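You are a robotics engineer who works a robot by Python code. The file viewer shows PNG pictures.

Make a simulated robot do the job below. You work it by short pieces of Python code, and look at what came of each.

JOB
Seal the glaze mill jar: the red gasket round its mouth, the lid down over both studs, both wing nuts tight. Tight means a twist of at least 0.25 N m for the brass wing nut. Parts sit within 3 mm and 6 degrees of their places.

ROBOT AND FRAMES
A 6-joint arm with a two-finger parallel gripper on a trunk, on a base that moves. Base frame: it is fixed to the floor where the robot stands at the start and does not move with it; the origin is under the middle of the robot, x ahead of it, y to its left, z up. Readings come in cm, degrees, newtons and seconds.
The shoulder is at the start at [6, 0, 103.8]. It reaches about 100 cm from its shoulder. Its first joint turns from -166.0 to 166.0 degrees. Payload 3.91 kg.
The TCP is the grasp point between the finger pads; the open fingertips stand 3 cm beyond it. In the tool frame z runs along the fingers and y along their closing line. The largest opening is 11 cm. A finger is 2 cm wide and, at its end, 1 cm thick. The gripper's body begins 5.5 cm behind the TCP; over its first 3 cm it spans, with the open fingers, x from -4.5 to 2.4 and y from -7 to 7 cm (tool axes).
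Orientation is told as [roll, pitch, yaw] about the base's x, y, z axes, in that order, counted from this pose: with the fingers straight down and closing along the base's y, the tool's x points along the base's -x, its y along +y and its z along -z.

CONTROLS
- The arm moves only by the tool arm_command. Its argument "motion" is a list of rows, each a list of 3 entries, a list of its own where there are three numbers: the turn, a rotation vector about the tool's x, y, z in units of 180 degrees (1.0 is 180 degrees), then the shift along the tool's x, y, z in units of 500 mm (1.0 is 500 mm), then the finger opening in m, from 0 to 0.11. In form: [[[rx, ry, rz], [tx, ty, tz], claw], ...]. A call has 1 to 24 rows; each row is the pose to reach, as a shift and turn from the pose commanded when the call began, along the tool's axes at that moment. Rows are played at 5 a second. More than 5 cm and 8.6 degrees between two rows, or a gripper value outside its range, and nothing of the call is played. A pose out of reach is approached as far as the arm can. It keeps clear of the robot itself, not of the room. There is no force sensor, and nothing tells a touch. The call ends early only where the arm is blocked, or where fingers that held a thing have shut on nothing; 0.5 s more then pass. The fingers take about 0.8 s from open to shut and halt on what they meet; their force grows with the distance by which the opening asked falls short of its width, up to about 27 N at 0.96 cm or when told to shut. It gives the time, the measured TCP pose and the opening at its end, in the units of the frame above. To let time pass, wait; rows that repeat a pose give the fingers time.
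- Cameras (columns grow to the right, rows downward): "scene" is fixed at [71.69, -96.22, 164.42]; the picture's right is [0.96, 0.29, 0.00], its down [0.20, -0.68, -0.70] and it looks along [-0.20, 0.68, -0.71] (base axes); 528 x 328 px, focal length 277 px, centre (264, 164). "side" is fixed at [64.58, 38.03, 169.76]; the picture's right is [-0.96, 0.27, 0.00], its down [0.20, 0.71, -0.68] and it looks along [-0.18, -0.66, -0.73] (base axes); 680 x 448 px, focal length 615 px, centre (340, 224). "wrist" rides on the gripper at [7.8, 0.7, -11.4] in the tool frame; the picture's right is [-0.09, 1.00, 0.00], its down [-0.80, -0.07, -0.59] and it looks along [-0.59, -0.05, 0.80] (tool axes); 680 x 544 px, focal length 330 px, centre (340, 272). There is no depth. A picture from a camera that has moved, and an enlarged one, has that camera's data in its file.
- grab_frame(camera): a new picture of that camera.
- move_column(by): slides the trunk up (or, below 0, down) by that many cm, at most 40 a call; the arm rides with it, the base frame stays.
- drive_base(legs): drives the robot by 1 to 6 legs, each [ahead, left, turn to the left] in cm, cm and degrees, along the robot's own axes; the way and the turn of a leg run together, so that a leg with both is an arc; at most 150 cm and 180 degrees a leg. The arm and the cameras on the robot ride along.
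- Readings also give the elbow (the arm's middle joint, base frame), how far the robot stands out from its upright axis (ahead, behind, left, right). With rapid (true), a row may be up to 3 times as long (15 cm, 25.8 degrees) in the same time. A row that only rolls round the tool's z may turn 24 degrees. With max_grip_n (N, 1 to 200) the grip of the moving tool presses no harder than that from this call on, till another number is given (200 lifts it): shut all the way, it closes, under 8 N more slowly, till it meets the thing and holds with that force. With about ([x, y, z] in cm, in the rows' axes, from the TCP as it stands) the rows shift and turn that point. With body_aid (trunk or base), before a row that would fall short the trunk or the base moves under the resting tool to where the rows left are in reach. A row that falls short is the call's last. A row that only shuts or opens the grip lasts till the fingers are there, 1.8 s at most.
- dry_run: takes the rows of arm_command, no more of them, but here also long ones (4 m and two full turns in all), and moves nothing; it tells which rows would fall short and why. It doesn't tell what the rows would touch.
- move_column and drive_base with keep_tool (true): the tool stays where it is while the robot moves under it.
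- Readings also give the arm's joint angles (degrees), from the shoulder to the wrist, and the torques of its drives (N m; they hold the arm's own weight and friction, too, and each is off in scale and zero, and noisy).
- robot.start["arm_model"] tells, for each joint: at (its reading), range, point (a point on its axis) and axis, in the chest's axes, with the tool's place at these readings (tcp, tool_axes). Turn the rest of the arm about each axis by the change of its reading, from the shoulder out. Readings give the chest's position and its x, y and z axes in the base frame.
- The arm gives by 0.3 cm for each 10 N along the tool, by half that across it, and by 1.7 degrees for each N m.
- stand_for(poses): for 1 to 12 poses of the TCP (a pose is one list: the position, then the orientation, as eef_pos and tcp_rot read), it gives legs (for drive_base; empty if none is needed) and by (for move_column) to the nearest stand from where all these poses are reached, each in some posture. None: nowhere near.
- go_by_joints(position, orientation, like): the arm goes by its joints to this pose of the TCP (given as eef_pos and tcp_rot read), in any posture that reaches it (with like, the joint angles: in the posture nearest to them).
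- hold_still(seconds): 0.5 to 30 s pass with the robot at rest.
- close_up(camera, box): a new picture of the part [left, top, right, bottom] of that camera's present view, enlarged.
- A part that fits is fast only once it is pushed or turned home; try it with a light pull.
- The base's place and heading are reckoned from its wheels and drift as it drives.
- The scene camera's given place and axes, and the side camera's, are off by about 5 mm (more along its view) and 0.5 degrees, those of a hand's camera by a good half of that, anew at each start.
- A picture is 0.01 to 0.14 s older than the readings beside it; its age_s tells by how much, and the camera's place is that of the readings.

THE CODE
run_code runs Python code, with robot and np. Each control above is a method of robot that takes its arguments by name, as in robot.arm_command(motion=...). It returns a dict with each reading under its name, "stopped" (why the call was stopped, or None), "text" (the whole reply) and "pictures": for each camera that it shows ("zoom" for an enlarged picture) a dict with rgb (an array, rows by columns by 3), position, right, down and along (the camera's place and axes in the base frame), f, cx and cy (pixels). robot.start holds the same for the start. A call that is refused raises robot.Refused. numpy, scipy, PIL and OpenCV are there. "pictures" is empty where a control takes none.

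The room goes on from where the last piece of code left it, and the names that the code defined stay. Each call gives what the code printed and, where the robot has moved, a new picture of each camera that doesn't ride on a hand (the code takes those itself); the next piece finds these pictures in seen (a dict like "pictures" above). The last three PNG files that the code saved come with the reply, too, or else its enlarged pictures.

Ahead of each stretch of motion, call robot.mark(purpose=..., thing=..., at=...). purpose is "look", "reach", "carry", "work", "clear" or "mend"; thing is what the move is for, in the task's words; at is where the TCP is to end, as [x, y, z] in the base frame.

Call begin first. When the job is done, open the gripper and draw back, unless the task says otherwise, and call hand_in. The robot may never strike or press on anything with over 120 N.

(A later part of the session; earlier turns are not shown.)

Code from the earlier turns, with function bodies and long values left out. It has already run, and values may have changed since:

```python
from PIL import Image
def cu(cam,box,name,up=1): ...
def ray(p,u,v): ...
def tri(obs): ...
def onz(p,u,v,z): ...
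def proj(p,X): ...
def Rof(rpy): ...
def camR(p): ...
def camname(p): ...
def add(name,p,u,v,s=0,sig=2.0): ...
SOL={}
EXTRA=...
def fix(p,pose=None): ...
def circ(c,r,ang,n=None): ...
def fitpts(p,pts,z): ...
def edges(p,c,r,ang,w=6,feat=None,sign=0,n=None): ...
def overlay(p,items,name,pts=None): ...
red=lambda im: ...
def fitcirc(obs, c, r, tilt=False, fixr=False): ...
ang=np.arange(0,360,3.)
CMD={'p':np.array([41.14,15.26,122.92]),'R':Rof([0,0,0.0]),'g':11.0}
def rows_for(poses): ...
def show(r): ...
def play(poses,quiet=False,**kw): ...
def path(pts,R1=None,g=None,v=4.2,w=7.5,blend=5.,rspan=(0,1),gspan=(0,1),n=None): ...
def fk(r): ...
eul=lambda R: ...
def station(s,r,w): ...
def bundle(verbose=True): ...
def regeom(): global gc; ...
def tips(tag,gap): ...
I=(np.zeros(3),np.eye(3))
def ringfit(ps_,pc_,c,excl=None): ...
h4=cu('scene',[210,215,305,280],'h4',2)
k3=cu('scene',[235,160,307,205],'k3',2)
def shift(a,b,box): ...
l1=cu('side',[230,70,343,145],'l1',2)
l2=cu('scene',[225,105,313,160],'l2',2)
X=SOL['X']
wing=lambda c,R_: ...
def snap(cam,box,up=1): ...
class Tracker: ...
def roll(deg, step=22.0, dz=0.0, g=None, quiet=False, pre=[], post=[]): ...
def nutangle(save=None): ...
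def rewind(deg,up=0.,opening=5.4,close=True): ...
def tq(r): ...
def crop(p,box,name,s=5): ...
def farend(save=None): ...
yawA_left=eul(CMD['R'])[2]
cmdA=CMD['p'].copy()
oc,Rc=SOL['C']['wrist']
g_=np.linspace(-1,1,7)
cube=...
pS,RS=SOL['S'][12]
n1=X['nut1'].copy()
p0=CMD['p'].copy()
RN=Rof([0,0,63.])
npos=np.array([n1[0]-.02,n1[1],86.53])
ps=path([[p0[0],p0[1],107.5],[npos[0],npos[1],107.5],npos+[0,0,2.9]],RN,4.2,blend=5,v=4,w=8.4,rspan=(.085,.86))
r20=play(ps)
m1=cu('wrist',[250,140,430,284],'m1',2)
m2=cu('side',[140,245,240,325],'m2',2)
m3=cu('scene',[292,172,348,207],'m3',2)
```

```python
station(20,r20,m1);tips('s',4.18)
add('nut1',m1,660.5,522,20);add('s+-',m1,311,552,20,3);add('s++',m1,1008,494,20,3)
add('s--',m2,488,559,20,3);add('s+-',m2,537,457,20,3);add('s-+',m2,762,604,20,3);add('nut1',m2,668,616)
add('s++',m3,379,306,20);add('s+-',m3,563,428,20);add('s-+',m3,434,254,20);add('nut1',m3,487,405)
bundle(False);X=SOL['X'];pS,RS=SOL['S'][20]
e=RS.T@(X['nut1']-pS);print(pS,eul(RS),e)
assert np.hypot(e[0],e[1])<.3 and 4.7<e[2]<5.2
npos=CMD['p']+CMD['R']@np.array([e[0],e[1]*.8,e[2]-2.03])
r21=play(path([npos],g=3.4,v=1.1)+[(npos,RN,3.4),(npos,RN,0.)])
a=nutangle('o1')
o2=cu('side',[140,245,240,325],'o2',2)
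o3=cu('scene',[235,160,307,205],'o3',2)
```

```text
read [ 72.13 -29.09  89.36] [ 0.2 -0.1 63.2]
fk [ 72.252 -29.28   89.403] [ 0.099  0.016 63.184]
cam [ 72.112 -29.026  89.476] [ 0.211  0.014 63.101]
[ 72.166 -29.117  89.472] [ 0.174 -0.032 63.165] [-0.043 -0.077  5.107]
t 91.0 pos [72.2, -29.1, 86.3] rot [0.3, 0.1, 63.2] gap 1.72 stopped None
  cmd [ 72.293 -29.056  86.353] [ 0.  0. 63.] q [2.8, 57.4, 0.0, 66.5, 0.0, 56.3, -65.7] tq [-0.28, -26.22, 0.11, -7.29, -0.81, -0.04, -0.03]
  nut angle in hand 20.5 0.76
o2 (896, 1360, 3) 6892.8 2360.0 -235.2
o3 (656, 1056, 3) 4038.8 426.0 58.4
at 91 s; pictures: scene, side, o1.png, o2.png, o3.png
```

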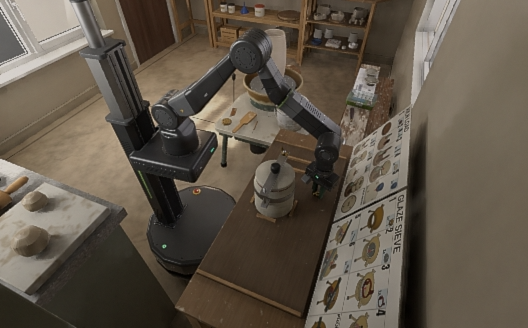

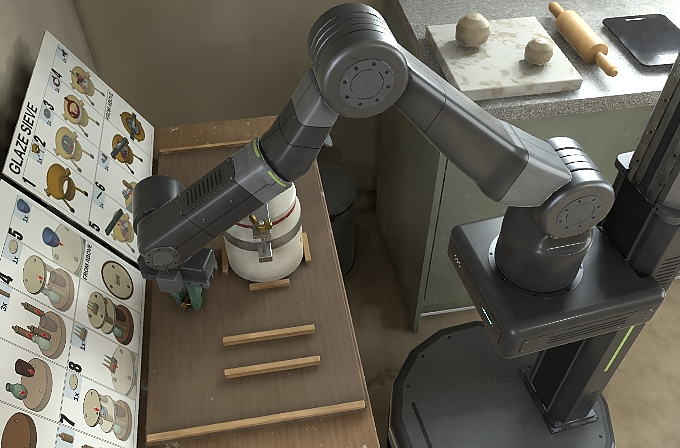

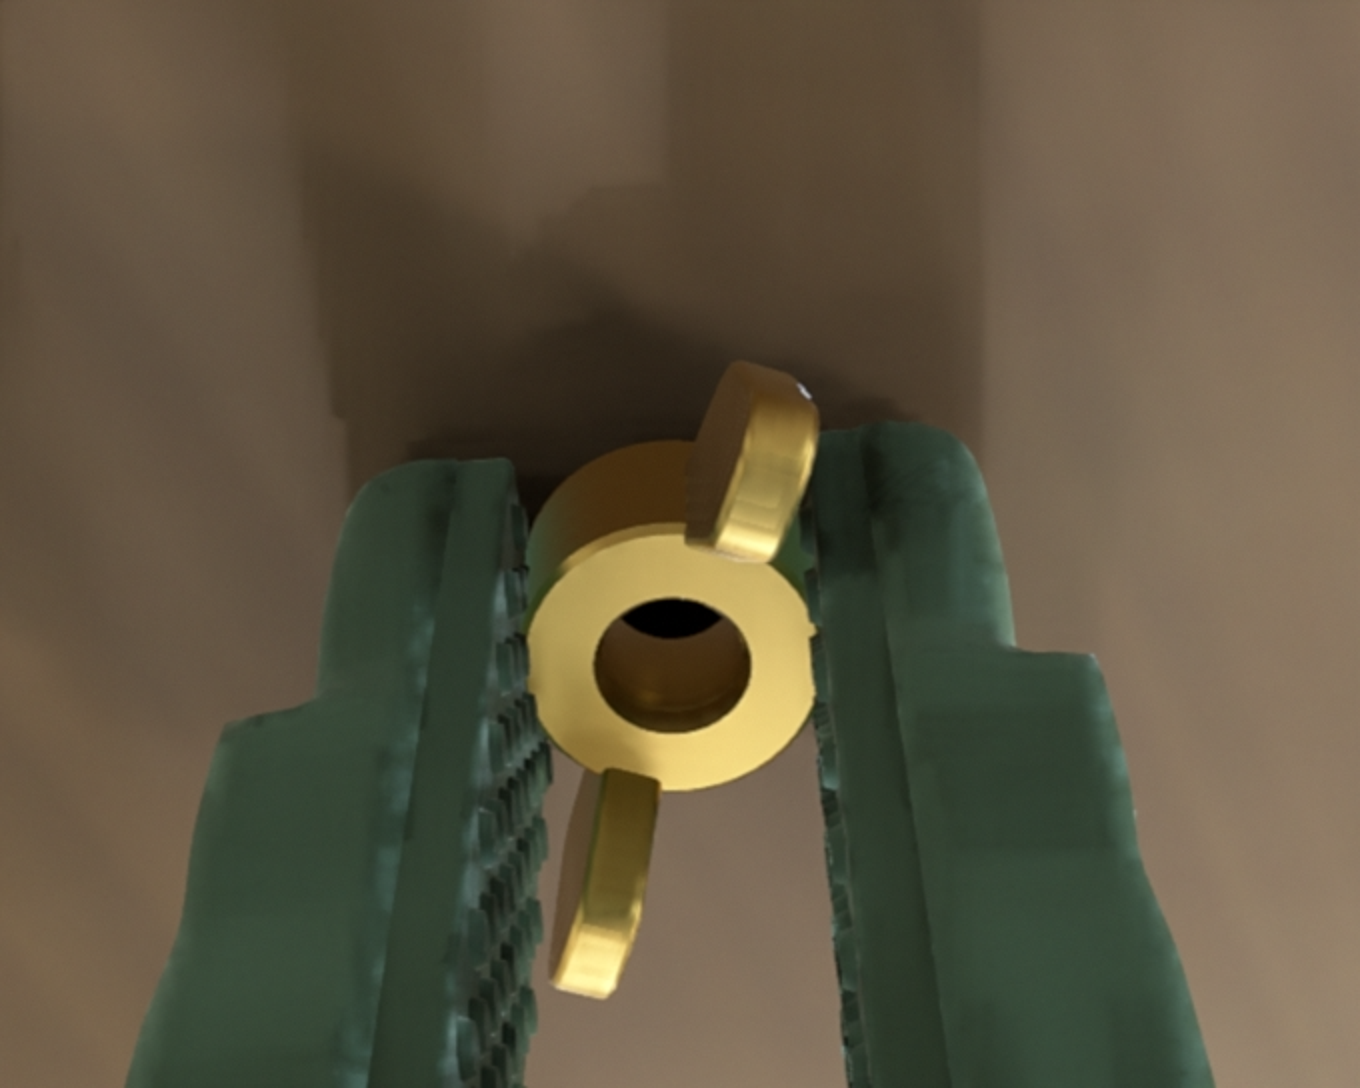

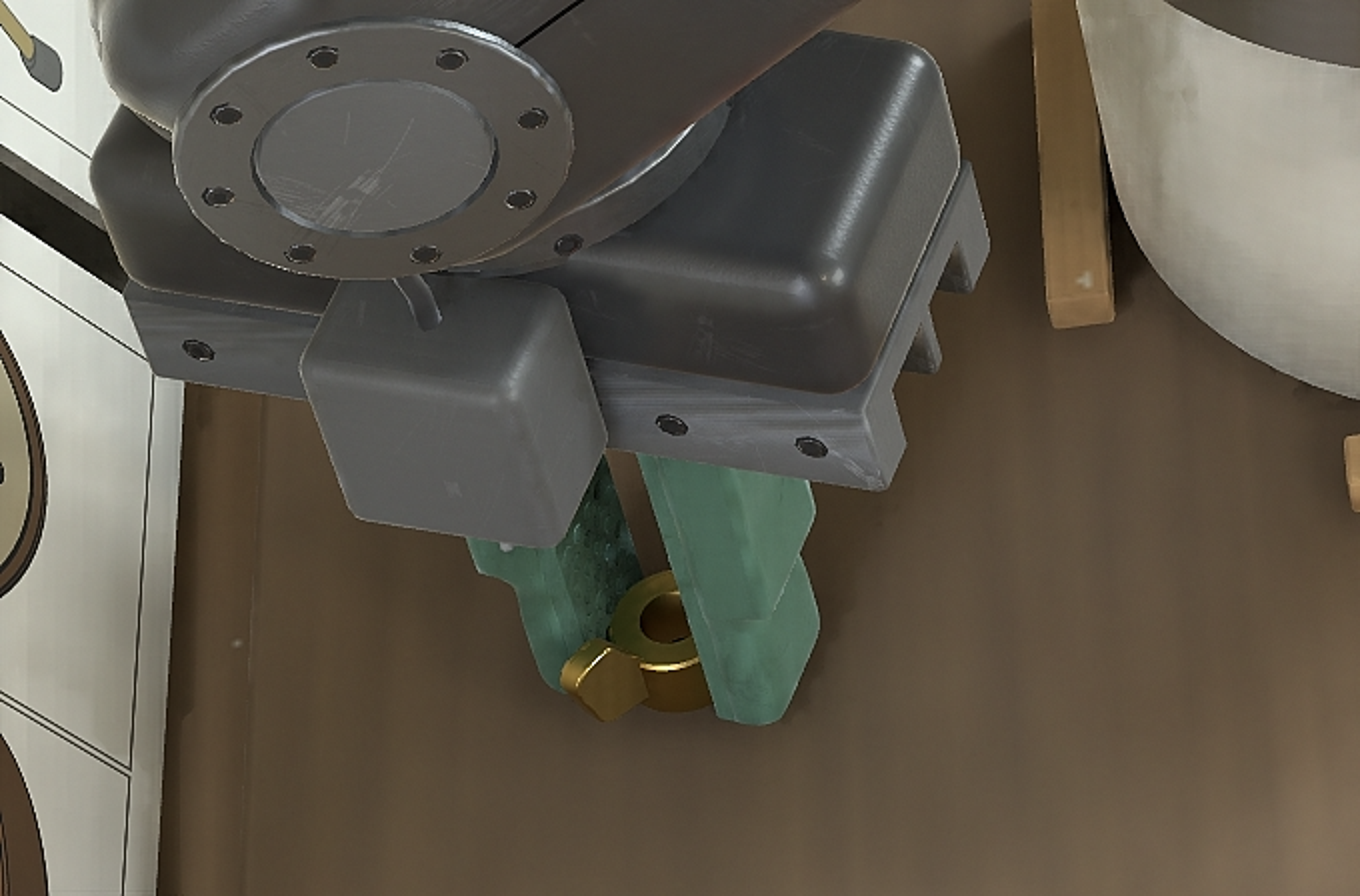

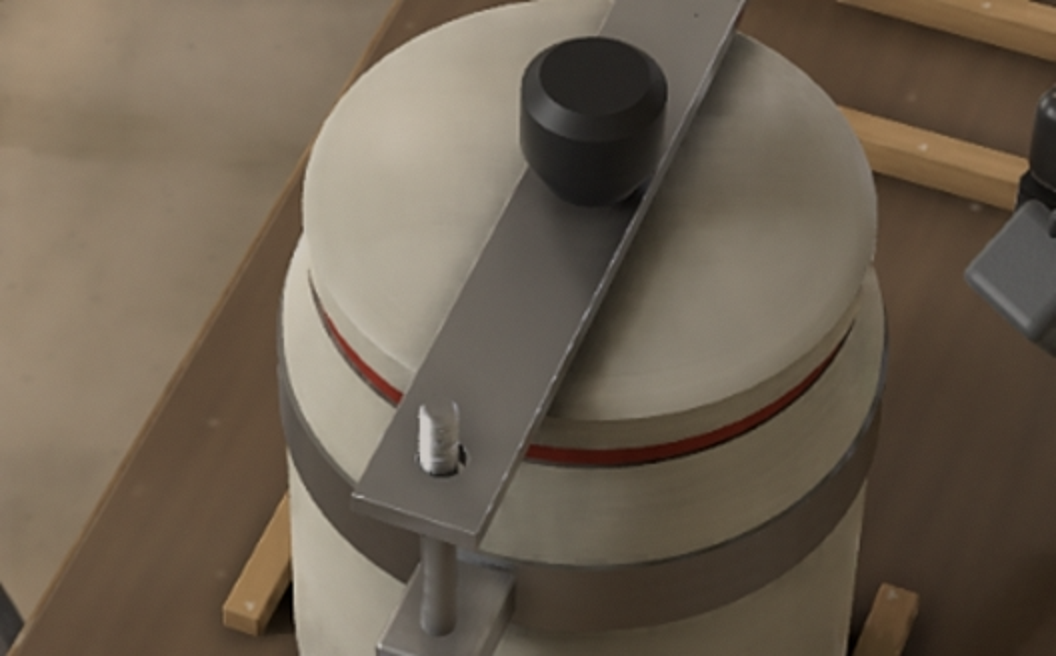

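```python
sB=X['studB'].copy();o3b=o3
robot.mark(purpose='carry',thing='second brass wing nut',at=[float(sB[0]),float(sB[1]),103.3])
ps=path([[npos[0],npos[1],101],[67,-36,107.8],[sB[0],sB[1],107.8],[sB[0],sB[1],105.0]],Rof([0,0,143.]),blend=5,v=3.4,rspan=(.03,.9))
for p,R_,_ in ps: print(p,eul(R_)[2].round(1))
dr=robot.dry_run(motion=rows_for(ps))['text'];print(dr);assert 'every row' in dr
r22=play(ps)
p1_=cu('wrist',[190,90,490,330],'p1',2)
p2_=cu('side',[212,120,292,173],'p2',2)
p3_=cu('scene',[238,170,294,205],'p3',2)
```

```text
[ 72.293 -29.056  87.395] 63.0
[ 72.293 -29.056  89.477] 67.3
[ 72.293 -29.056  92.601] 74.4
[ 72.293 -29.056  95.725] 81.5
[ 72.077 -29.339  98.819] 88.5
[ 71.297 -30.362 101.649] 95.6
[ 70.01  -32.051 103.925] 102.7
[ 68.455 -34.039 105.761] 109.8
[ 66.583 -36.157 107.075] 116.8
[ 64.435 -38.321 107.722] 123.9
[ 62.144 -40.44  107.8  ] 131.0
[ 59.838 -42.547 107.793] 138.0
[ 57.553 -44.637 107.442] 143.0
[ 56.649 -45.463 106.041] 143.0
[ 56.649 -45.463 105.   ] 143.0
every row is in reach
t 94.4 pos [56.61, -45.58, 104.97] rot [0.3, 0.0, 143.0] gap 1.72 stopped None
  cmd [ 56.649 -45.463 105.   ] [  0.   0. 143.] q [22.6, 32.7, 0.0, 77.6, -0.3, 69.7, -165.3] tq [-0.65, -19.92, 0.08, -8.73, -0.93, -0.12, 0.01]
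p1 (1088, 1360, 3) 1493.8 680.0 825.0
p2 (896, 1360, 3) 10404.4 2167.6 1758.2
p3 (656, 1056, 3) 5192.8 490.6 -112.4
at 94 s; pictures: scene, side, p1.png, p2.png, p3.png
```

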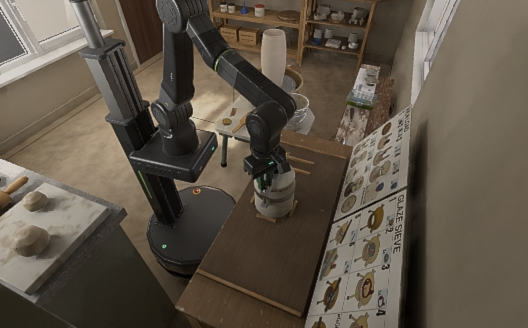

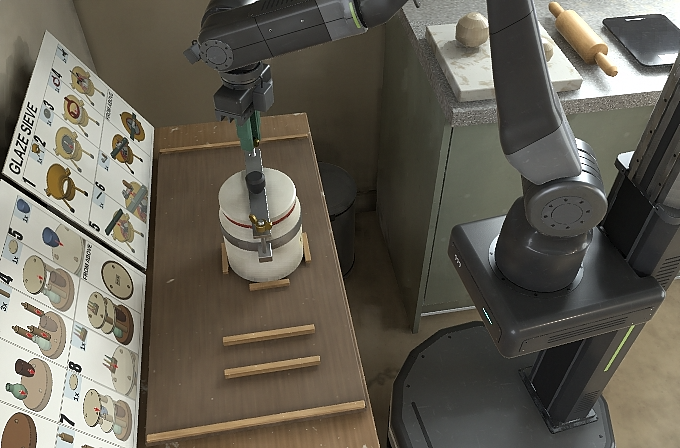

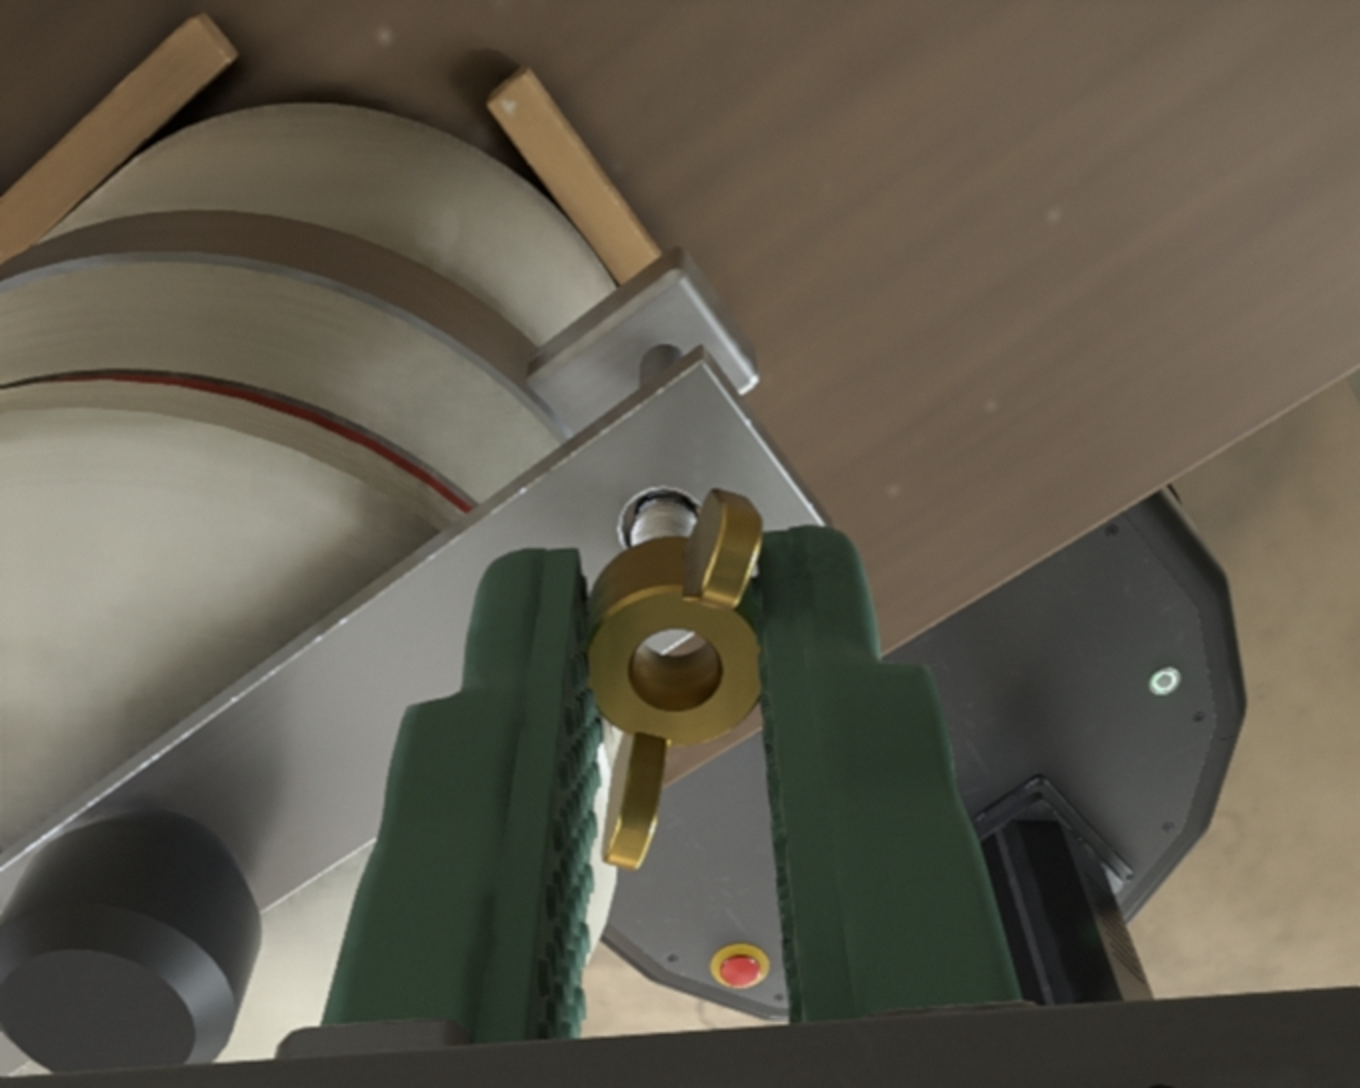

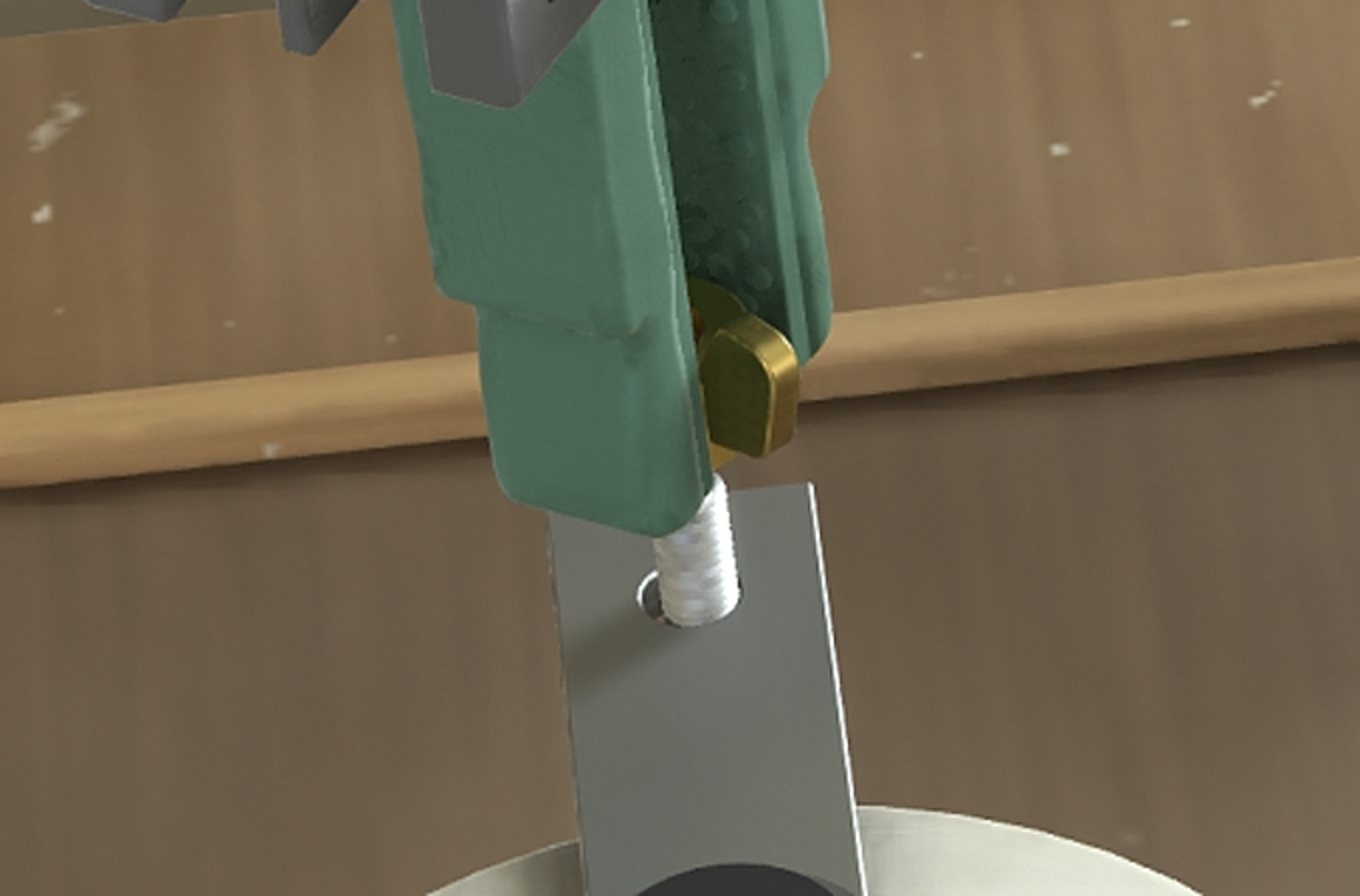

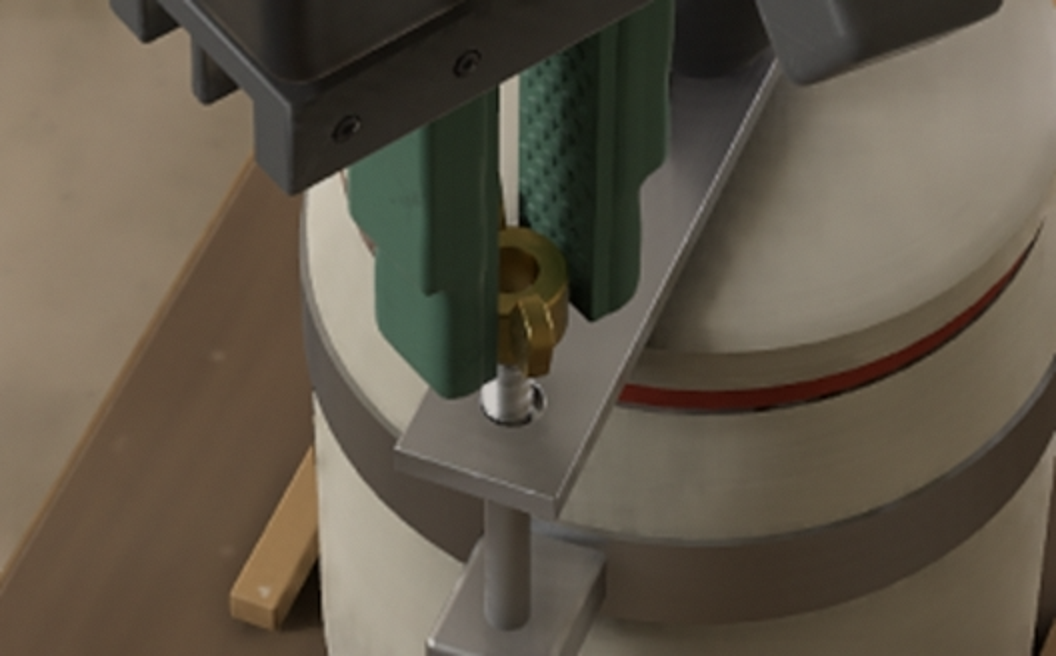

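```python
station(22,r22,p1_);tips('r',1.72)
add('r+-',p1_,577,549,22);add('r+-',p3_,592,323,22);add('r++',p3_,495,384,22);add('r--',p2_,712,490,22,5)
add('Ed',p1_,703,362,22);add('Ed',p3_,554,499);add('Ed',o3b,476,535)
add('Ec',p2_,812,484);add('Ec',p3_,395,448)
add('blk2',p1_,509,106,22);add('blk2',h4,706,49)
add('tab6',p1_,385,36,22);add('tab6',h4,782,56)
EXTRA.append(lambda X:(X['Ed'][2]-X['Ec'][2])/.02)
bundle(False);X=SOL['X'];pS,RS=SOL['S'][22]
print(pS,eul(RS),'stud in tool',RS.T@(X['studB']-pS),X['Ed'],X['studB'])
print(onz(fix(p1_,I),675.5,669.5,2.0))
nt=pS+RS@np.array([.02,0,2.0]);sB=X['studB'].copy()
its=[circ(nt,.955,ang[::3]),circ(nt,.486,ang[::4]),circ(sB-[0,0,1.65],.4,ang[::6]),circ(sB-[0,0,7.25],.38,ang[::6])]
overlay(fix(p2_),its,'o2');overlay(fix(p3_),its,'o3');overlay(fix(p1_,22),its,'o1')
```

```text
read [ 56.61 -45.58 104.97] [  0.3   0.  143. ]
fk [ 56.779 -45.625 105.065] [  0.252  -0.011 143.087]
cam [ 56.474 -45.56  105.103] [  0.471  -0.13  142.894]
[ 56.679 -45.6   104.992] [  0.336  -0.048 142.996] stud in tool [-0.117 -0.11   3.734] [ 57.932 -47.199  99.642] [ 56.636 -45.458 101.257]
[0.022 0.    2.   ]
at 94 s; pictures: o2.png, o3.png, o1.png
```

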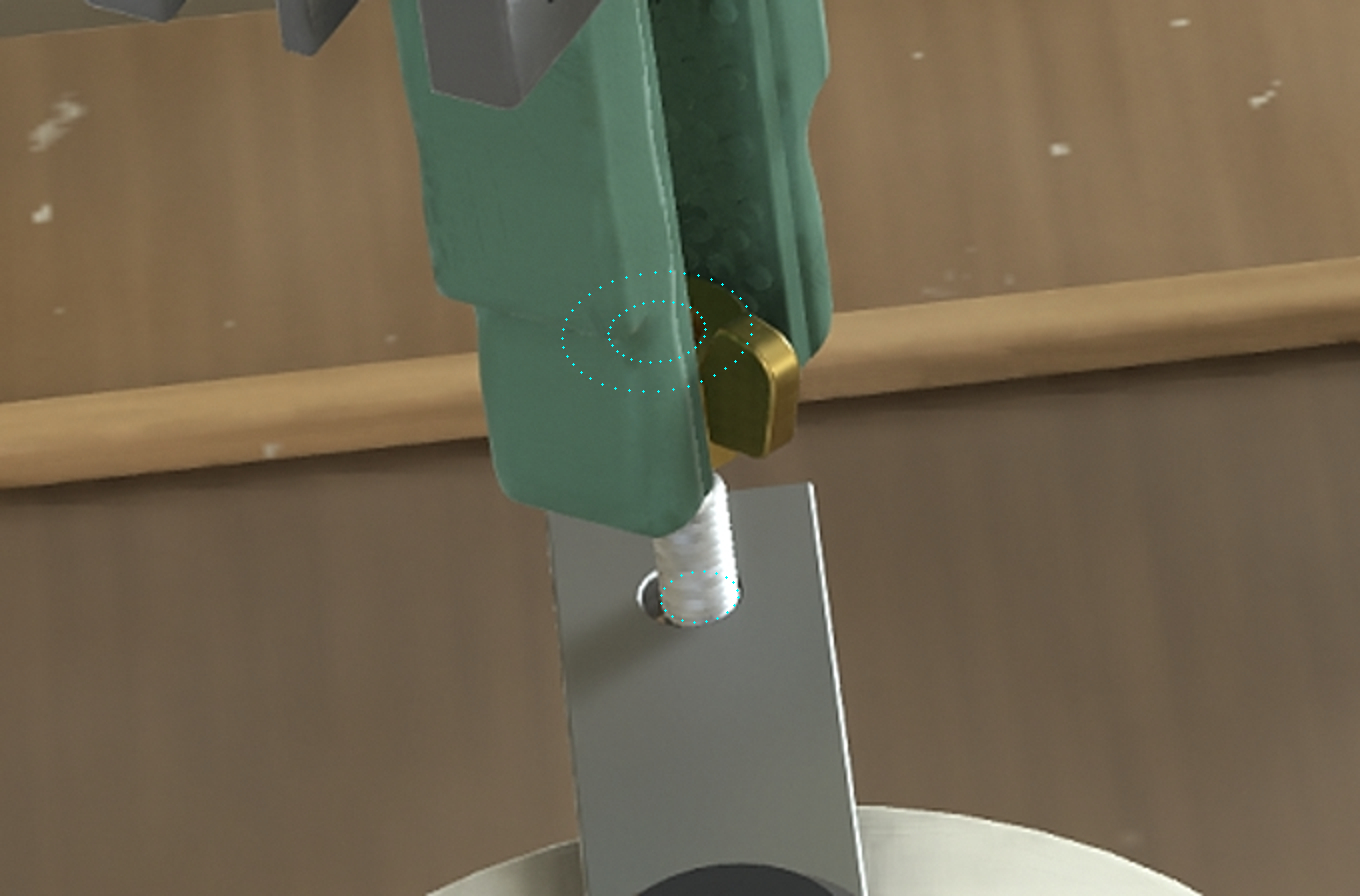

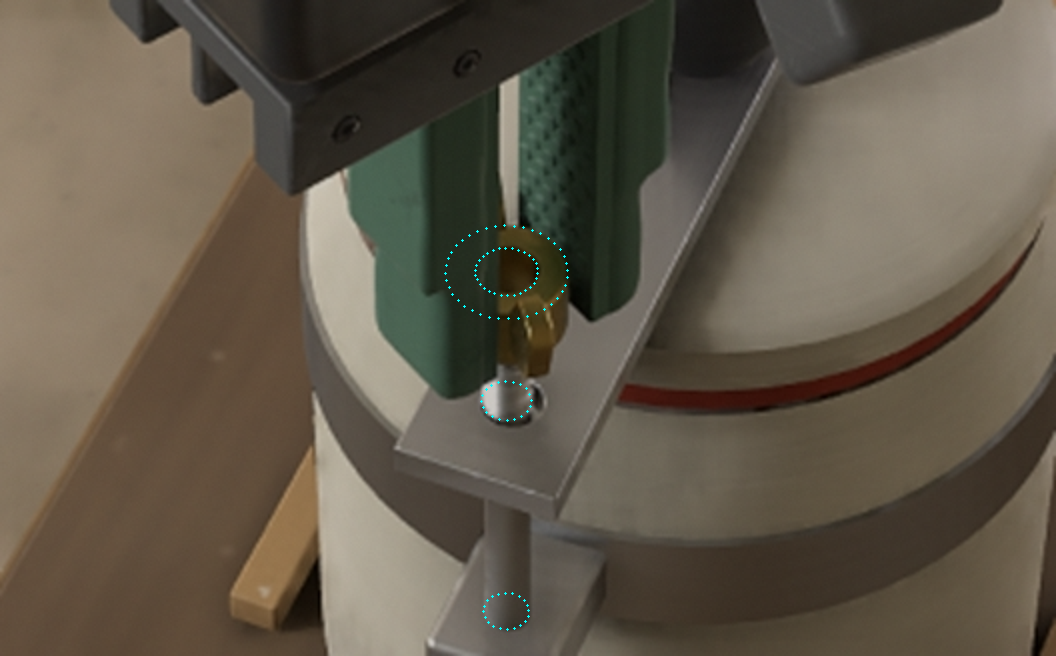

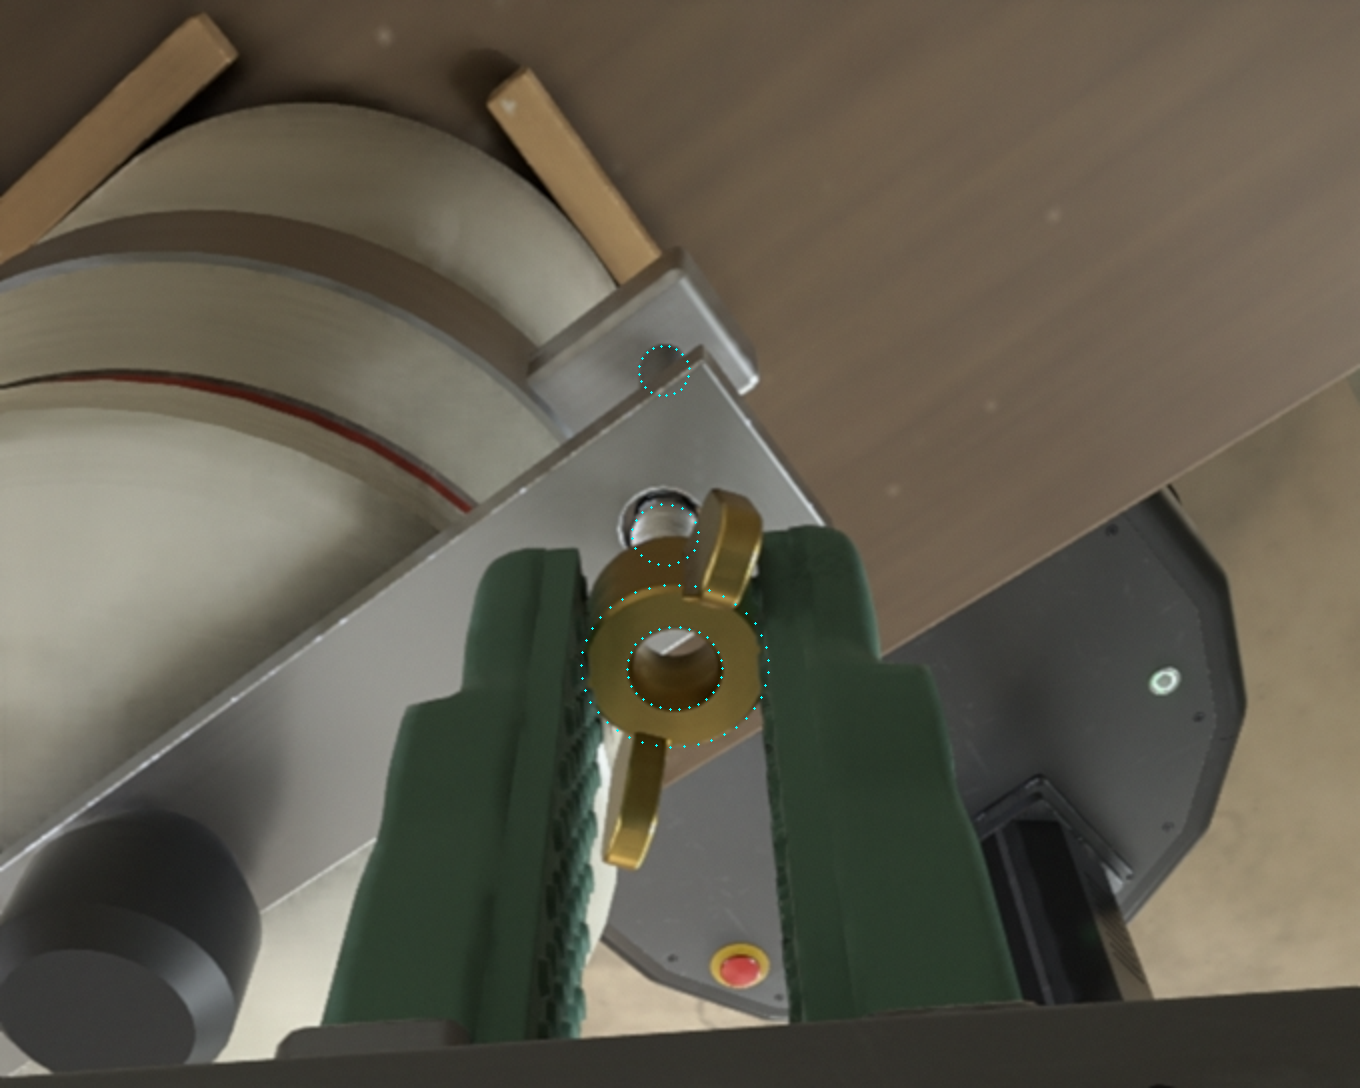

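```python
tp=CMD['p']+[-.04,.11,0];tp[2]=103.02
r=play(path([[tp[0],tp[1],104.6],tp],v=.35,blend=.2))
a=nutangle('p1')
p3_=cu('scene',[238,170,294,205],'p3',2)
```

```text
t 96.2 pos [56.52, -45.47, 103.34] rot [0.2, 0.0, 143.0] gap 1.72 stopped None
  cmd [ 56.609 -45.353 103.02 ] [  0.   0. 143.] q [22.6, 33.7, 0.0, 79.1, -0.3, 67.2, -165.2] tq [0.21, -14.14, 0.06, -5.45, -0.41, 0.02, -0.07]
  nut angle in hand 22.5 0.67
p3 (656, 1056, 3) 5192.8 490.6 -112.4
at 96 s; pictures: scene, side, p1.png, p3.png
```

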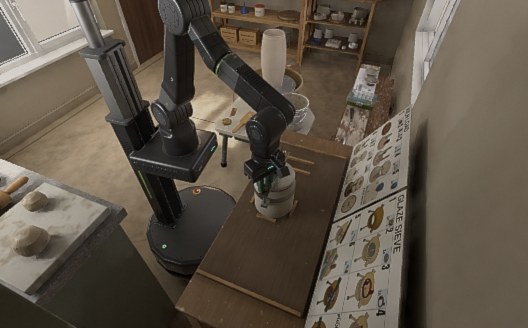

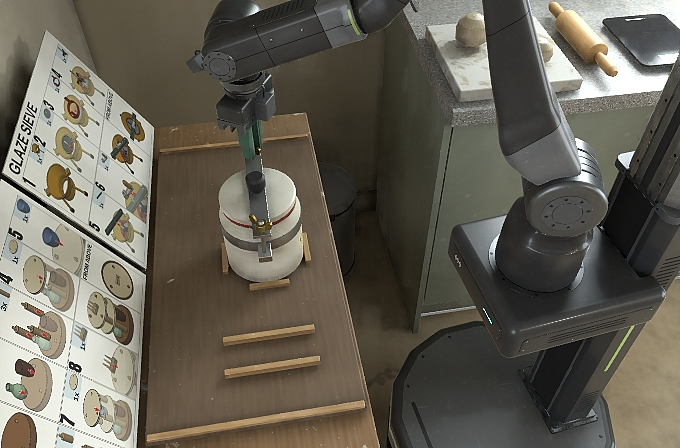

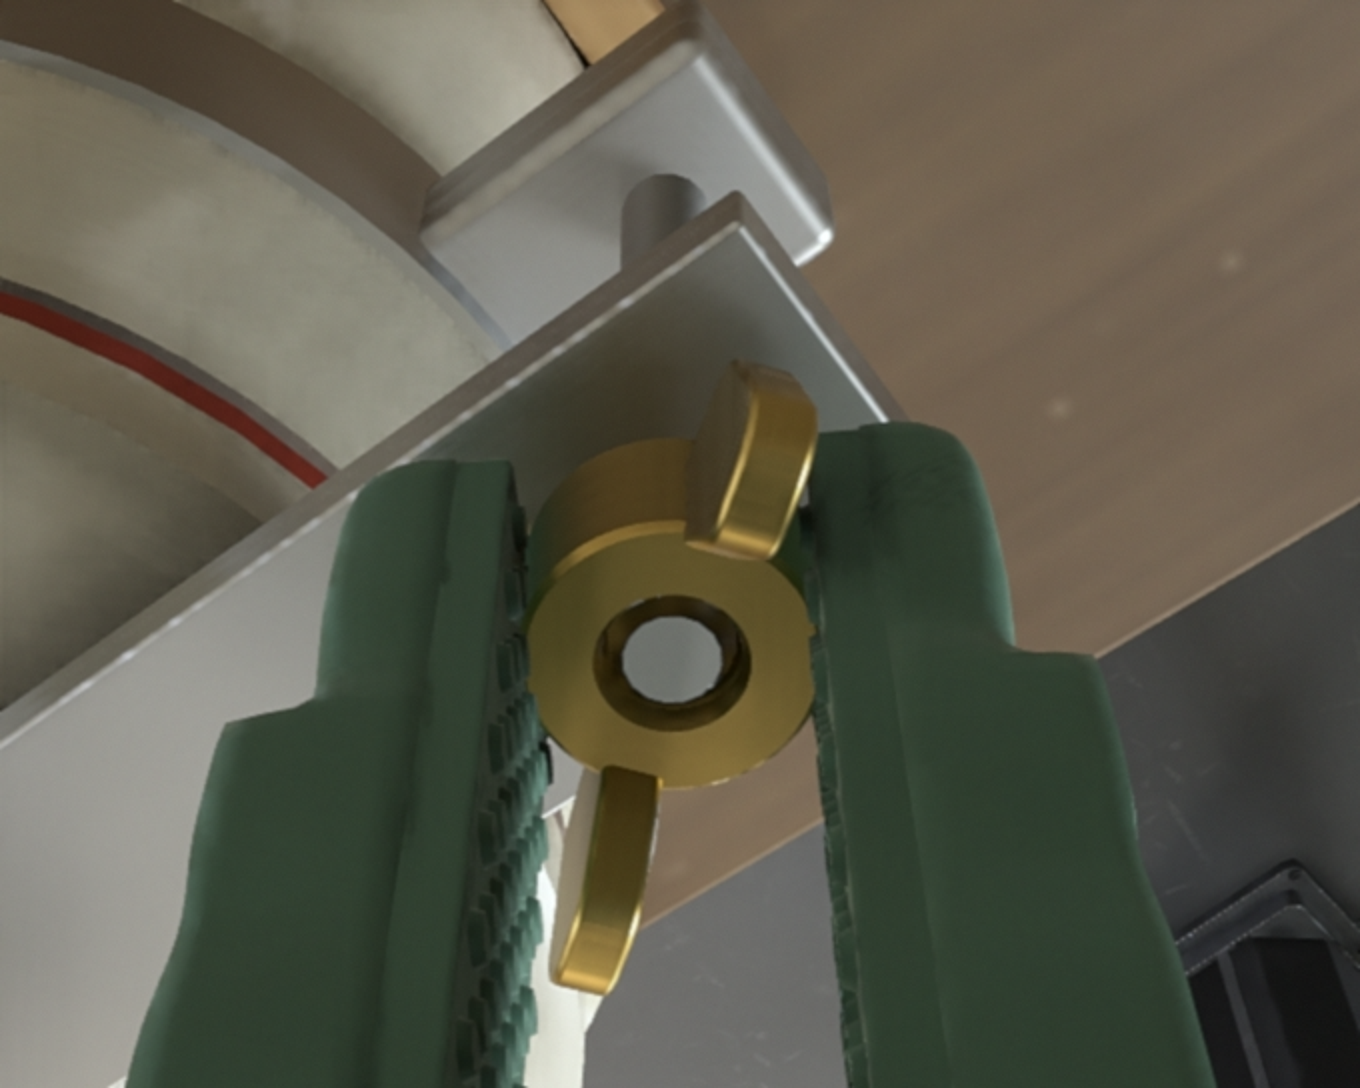

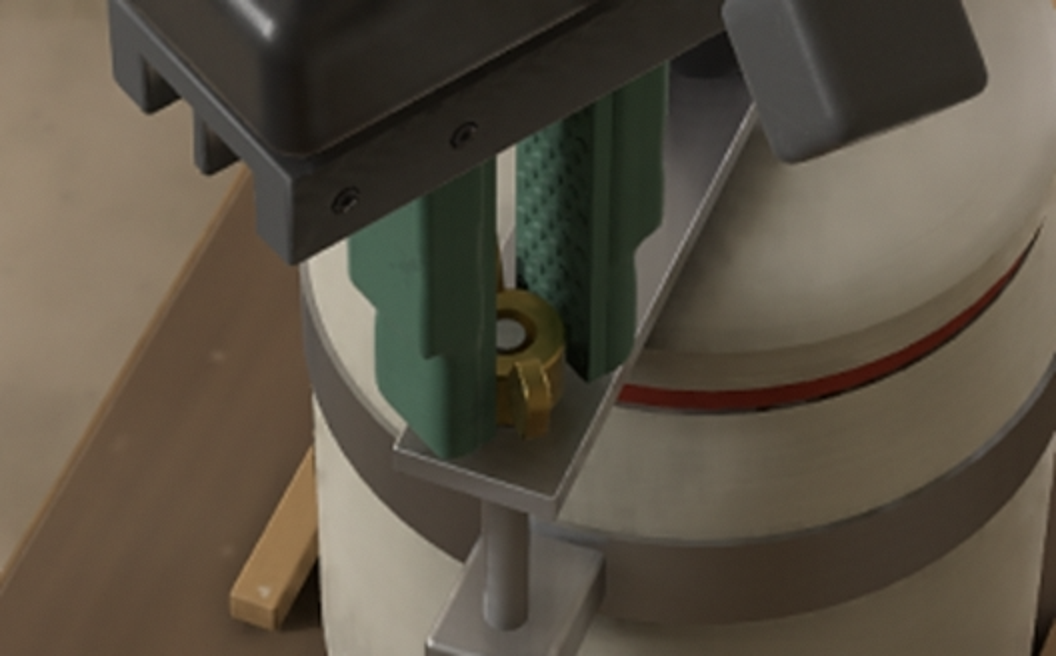

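```python
robot.mark(purpose='work',thing='second brass wing nut',at=[float(sB[0]),float(sB[1]),102.9])
r=roll(332,23.8);a=nutangle('p1')
p3_=cu('scene',[238,170,294,205],'p3',2)
```

```text
t 99.5 pos [56.59, -45.51, 103.1] rot [0.1, -0.1, 171.1] gap 1.72 stopped None
  cmd [ 56.609 -45.353 103.02 ] [  0.   0. 171.] q [22.6, 33.8, 0.0, 79.1, -0.1, 67.1, 166.7] tq [-0.89, -15.99, -0.03, -6.57, -0.3, -0.28, 0.04]
  nut angle in hand 21.0 0.71
p3 (656, 1056, 3) 5192.8 490.6 -112.4
at 99 s; pictures: scene, side, p1.png, p3.png
```

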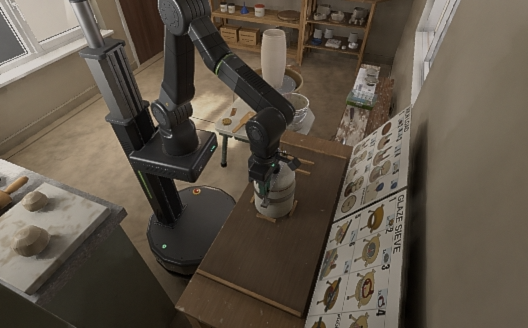

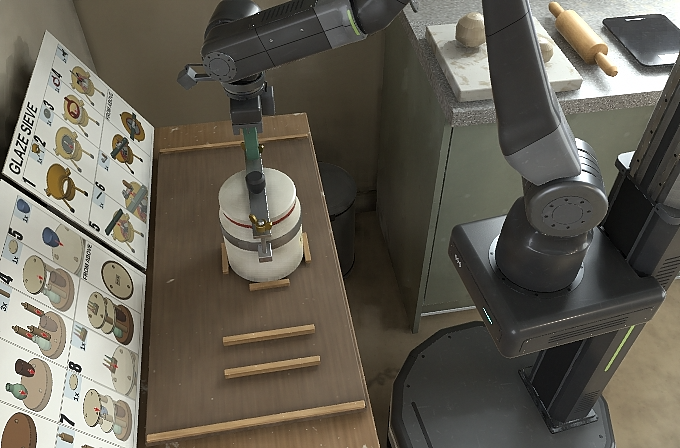

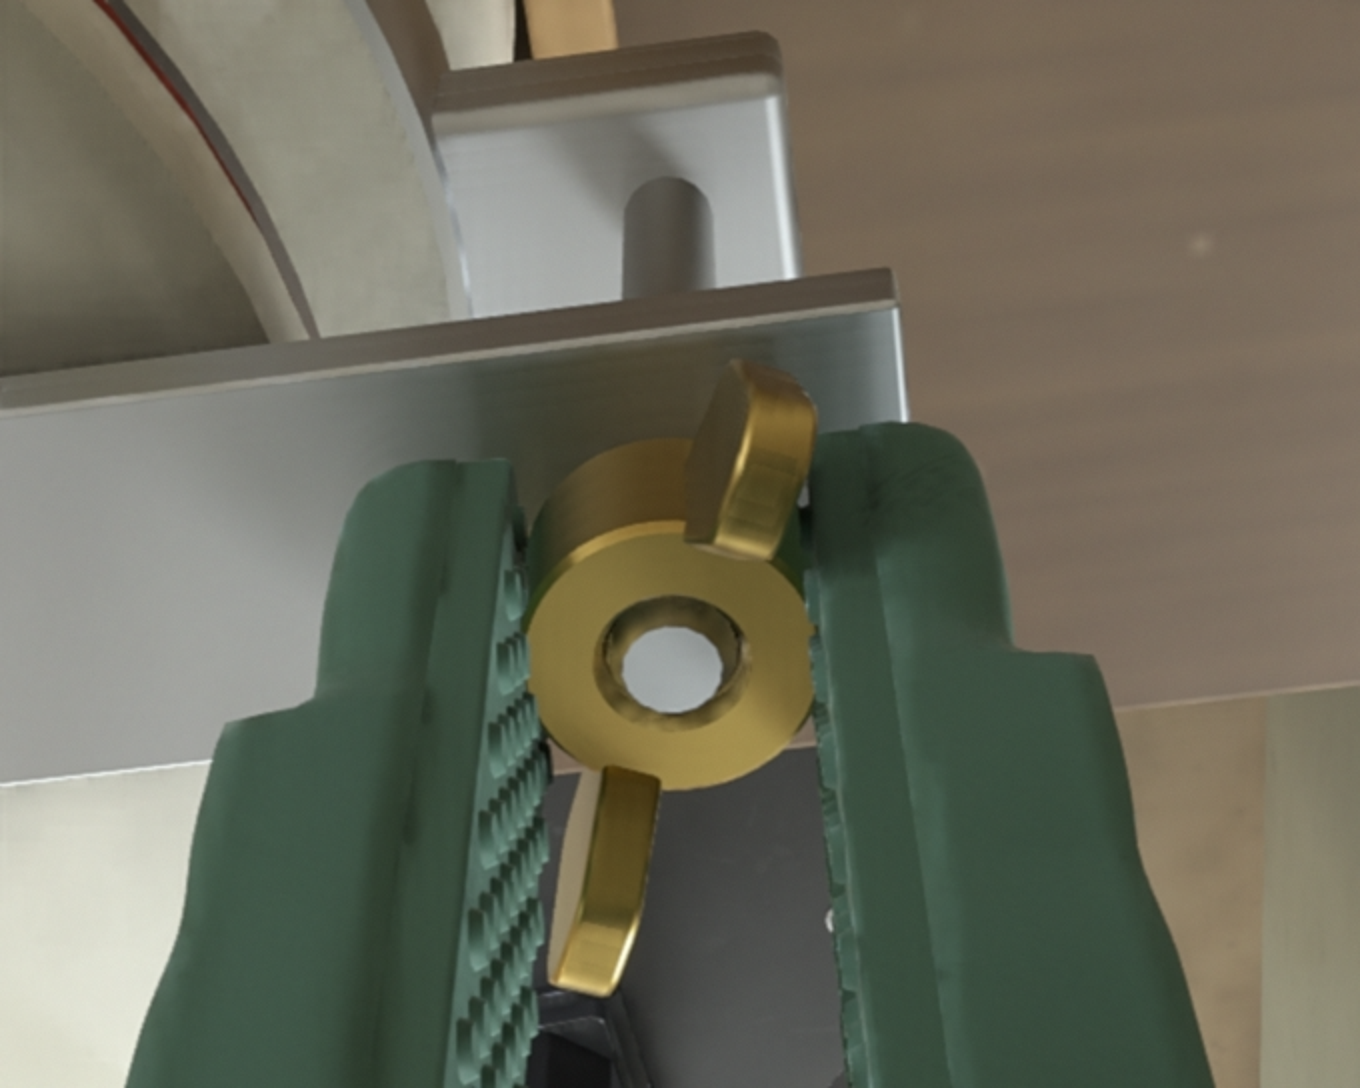

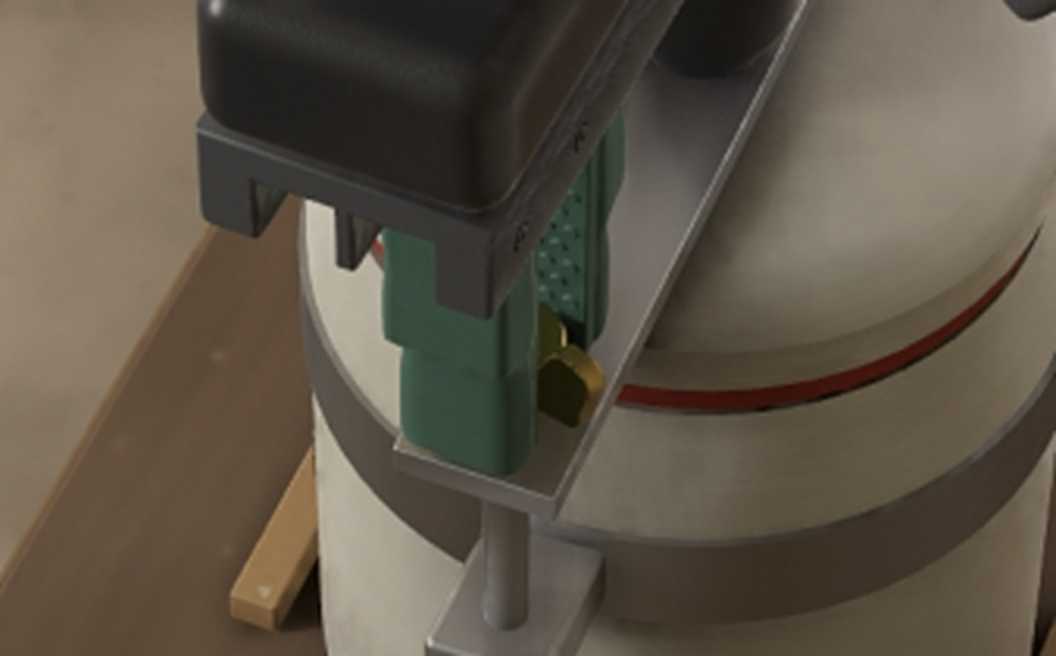

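```python
r=rewind(315,up=.25);a=nutangle()
assert abs(a+22)<8 and r['finger_gap']<1.9
r=roll(315,23.8,dz=.11);a=nutangle('p1')
assert abs(tq(r))<.18
r=rewind(330,up=.02);a=nutangle()
assert abs(a+26)<9 and r['finger_gap']<1.9
r=roll(330,23.8,dz=.115);a=nutangle('p2')
p3_=cu('scene',[238,170,294,205],'p3',2)
```

```text
t 104.5 pos [56.6, -45.51, 103.1] rot [0.0, -0.2, 126.1] gap 1.72 stopped None
  cmd [ 56.609 -45.353 103.27 ] [  0.   0. 126.] q [22.7, 33.7, 0.0, 79.1, 0.0, 67.3, -148.6] tq [0.06, -19.54, 0.06, -8.46, -1.01, 0.07, -0.01]
  nut angle in hand -22.5 0.67
t 107.7 pos [56.52, -45.61, 103.02] rot [0.0, -0.3, 171.2] gap 1.72 stopped None
  cmd [ 56.609 -45.353 103.16 ] [  0.   0. 171.] q [22.6, 33.8, 0.0, 79.2, -0.1, 67.0, 166.5] tq [0.12, -19.5, 0.15, -8.51, -1.03, 0.15, 0.03]
  nut angle in hand -20.5 0.86
t 112.4 pos [56.48, -45.59, 103.01] rot [-0.1, -0.4, 141.1] gap 1.72 stopped None
  cmd [ 56.609 -45.353 103.18 ] [  0.   0. 141.] q [22.7, 33.9, 0.0, 79.2, 0.1, 67.2, -163.5] tq [-0.64, -19.18, 0.19, -8.84, -0.63, -0.4, -0.01]
  nut angle in hand -27.5 0.73
t 115.6 pos [56.58, -45.41, 102.85] rot [0.0, -0.3, 171.2] gap 1.71 stopped None
  cmd [ 56.609 -45.353 103.065] [  0.   0. 171.] q [22.6, 33.9, 0.0, 79.3, -0.1, 67.0, 166.5] tq [-1.27, -19.83, -0.02, -9.66, -0.68, -0.46, 0.01]
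  nut angle in hand -26.0 0.73
p3 (656, 1056, 3) 5192.8 490.6 -112.4
at 116 s; pictures: scene, side, p1.png, p2.png, p3.png
```

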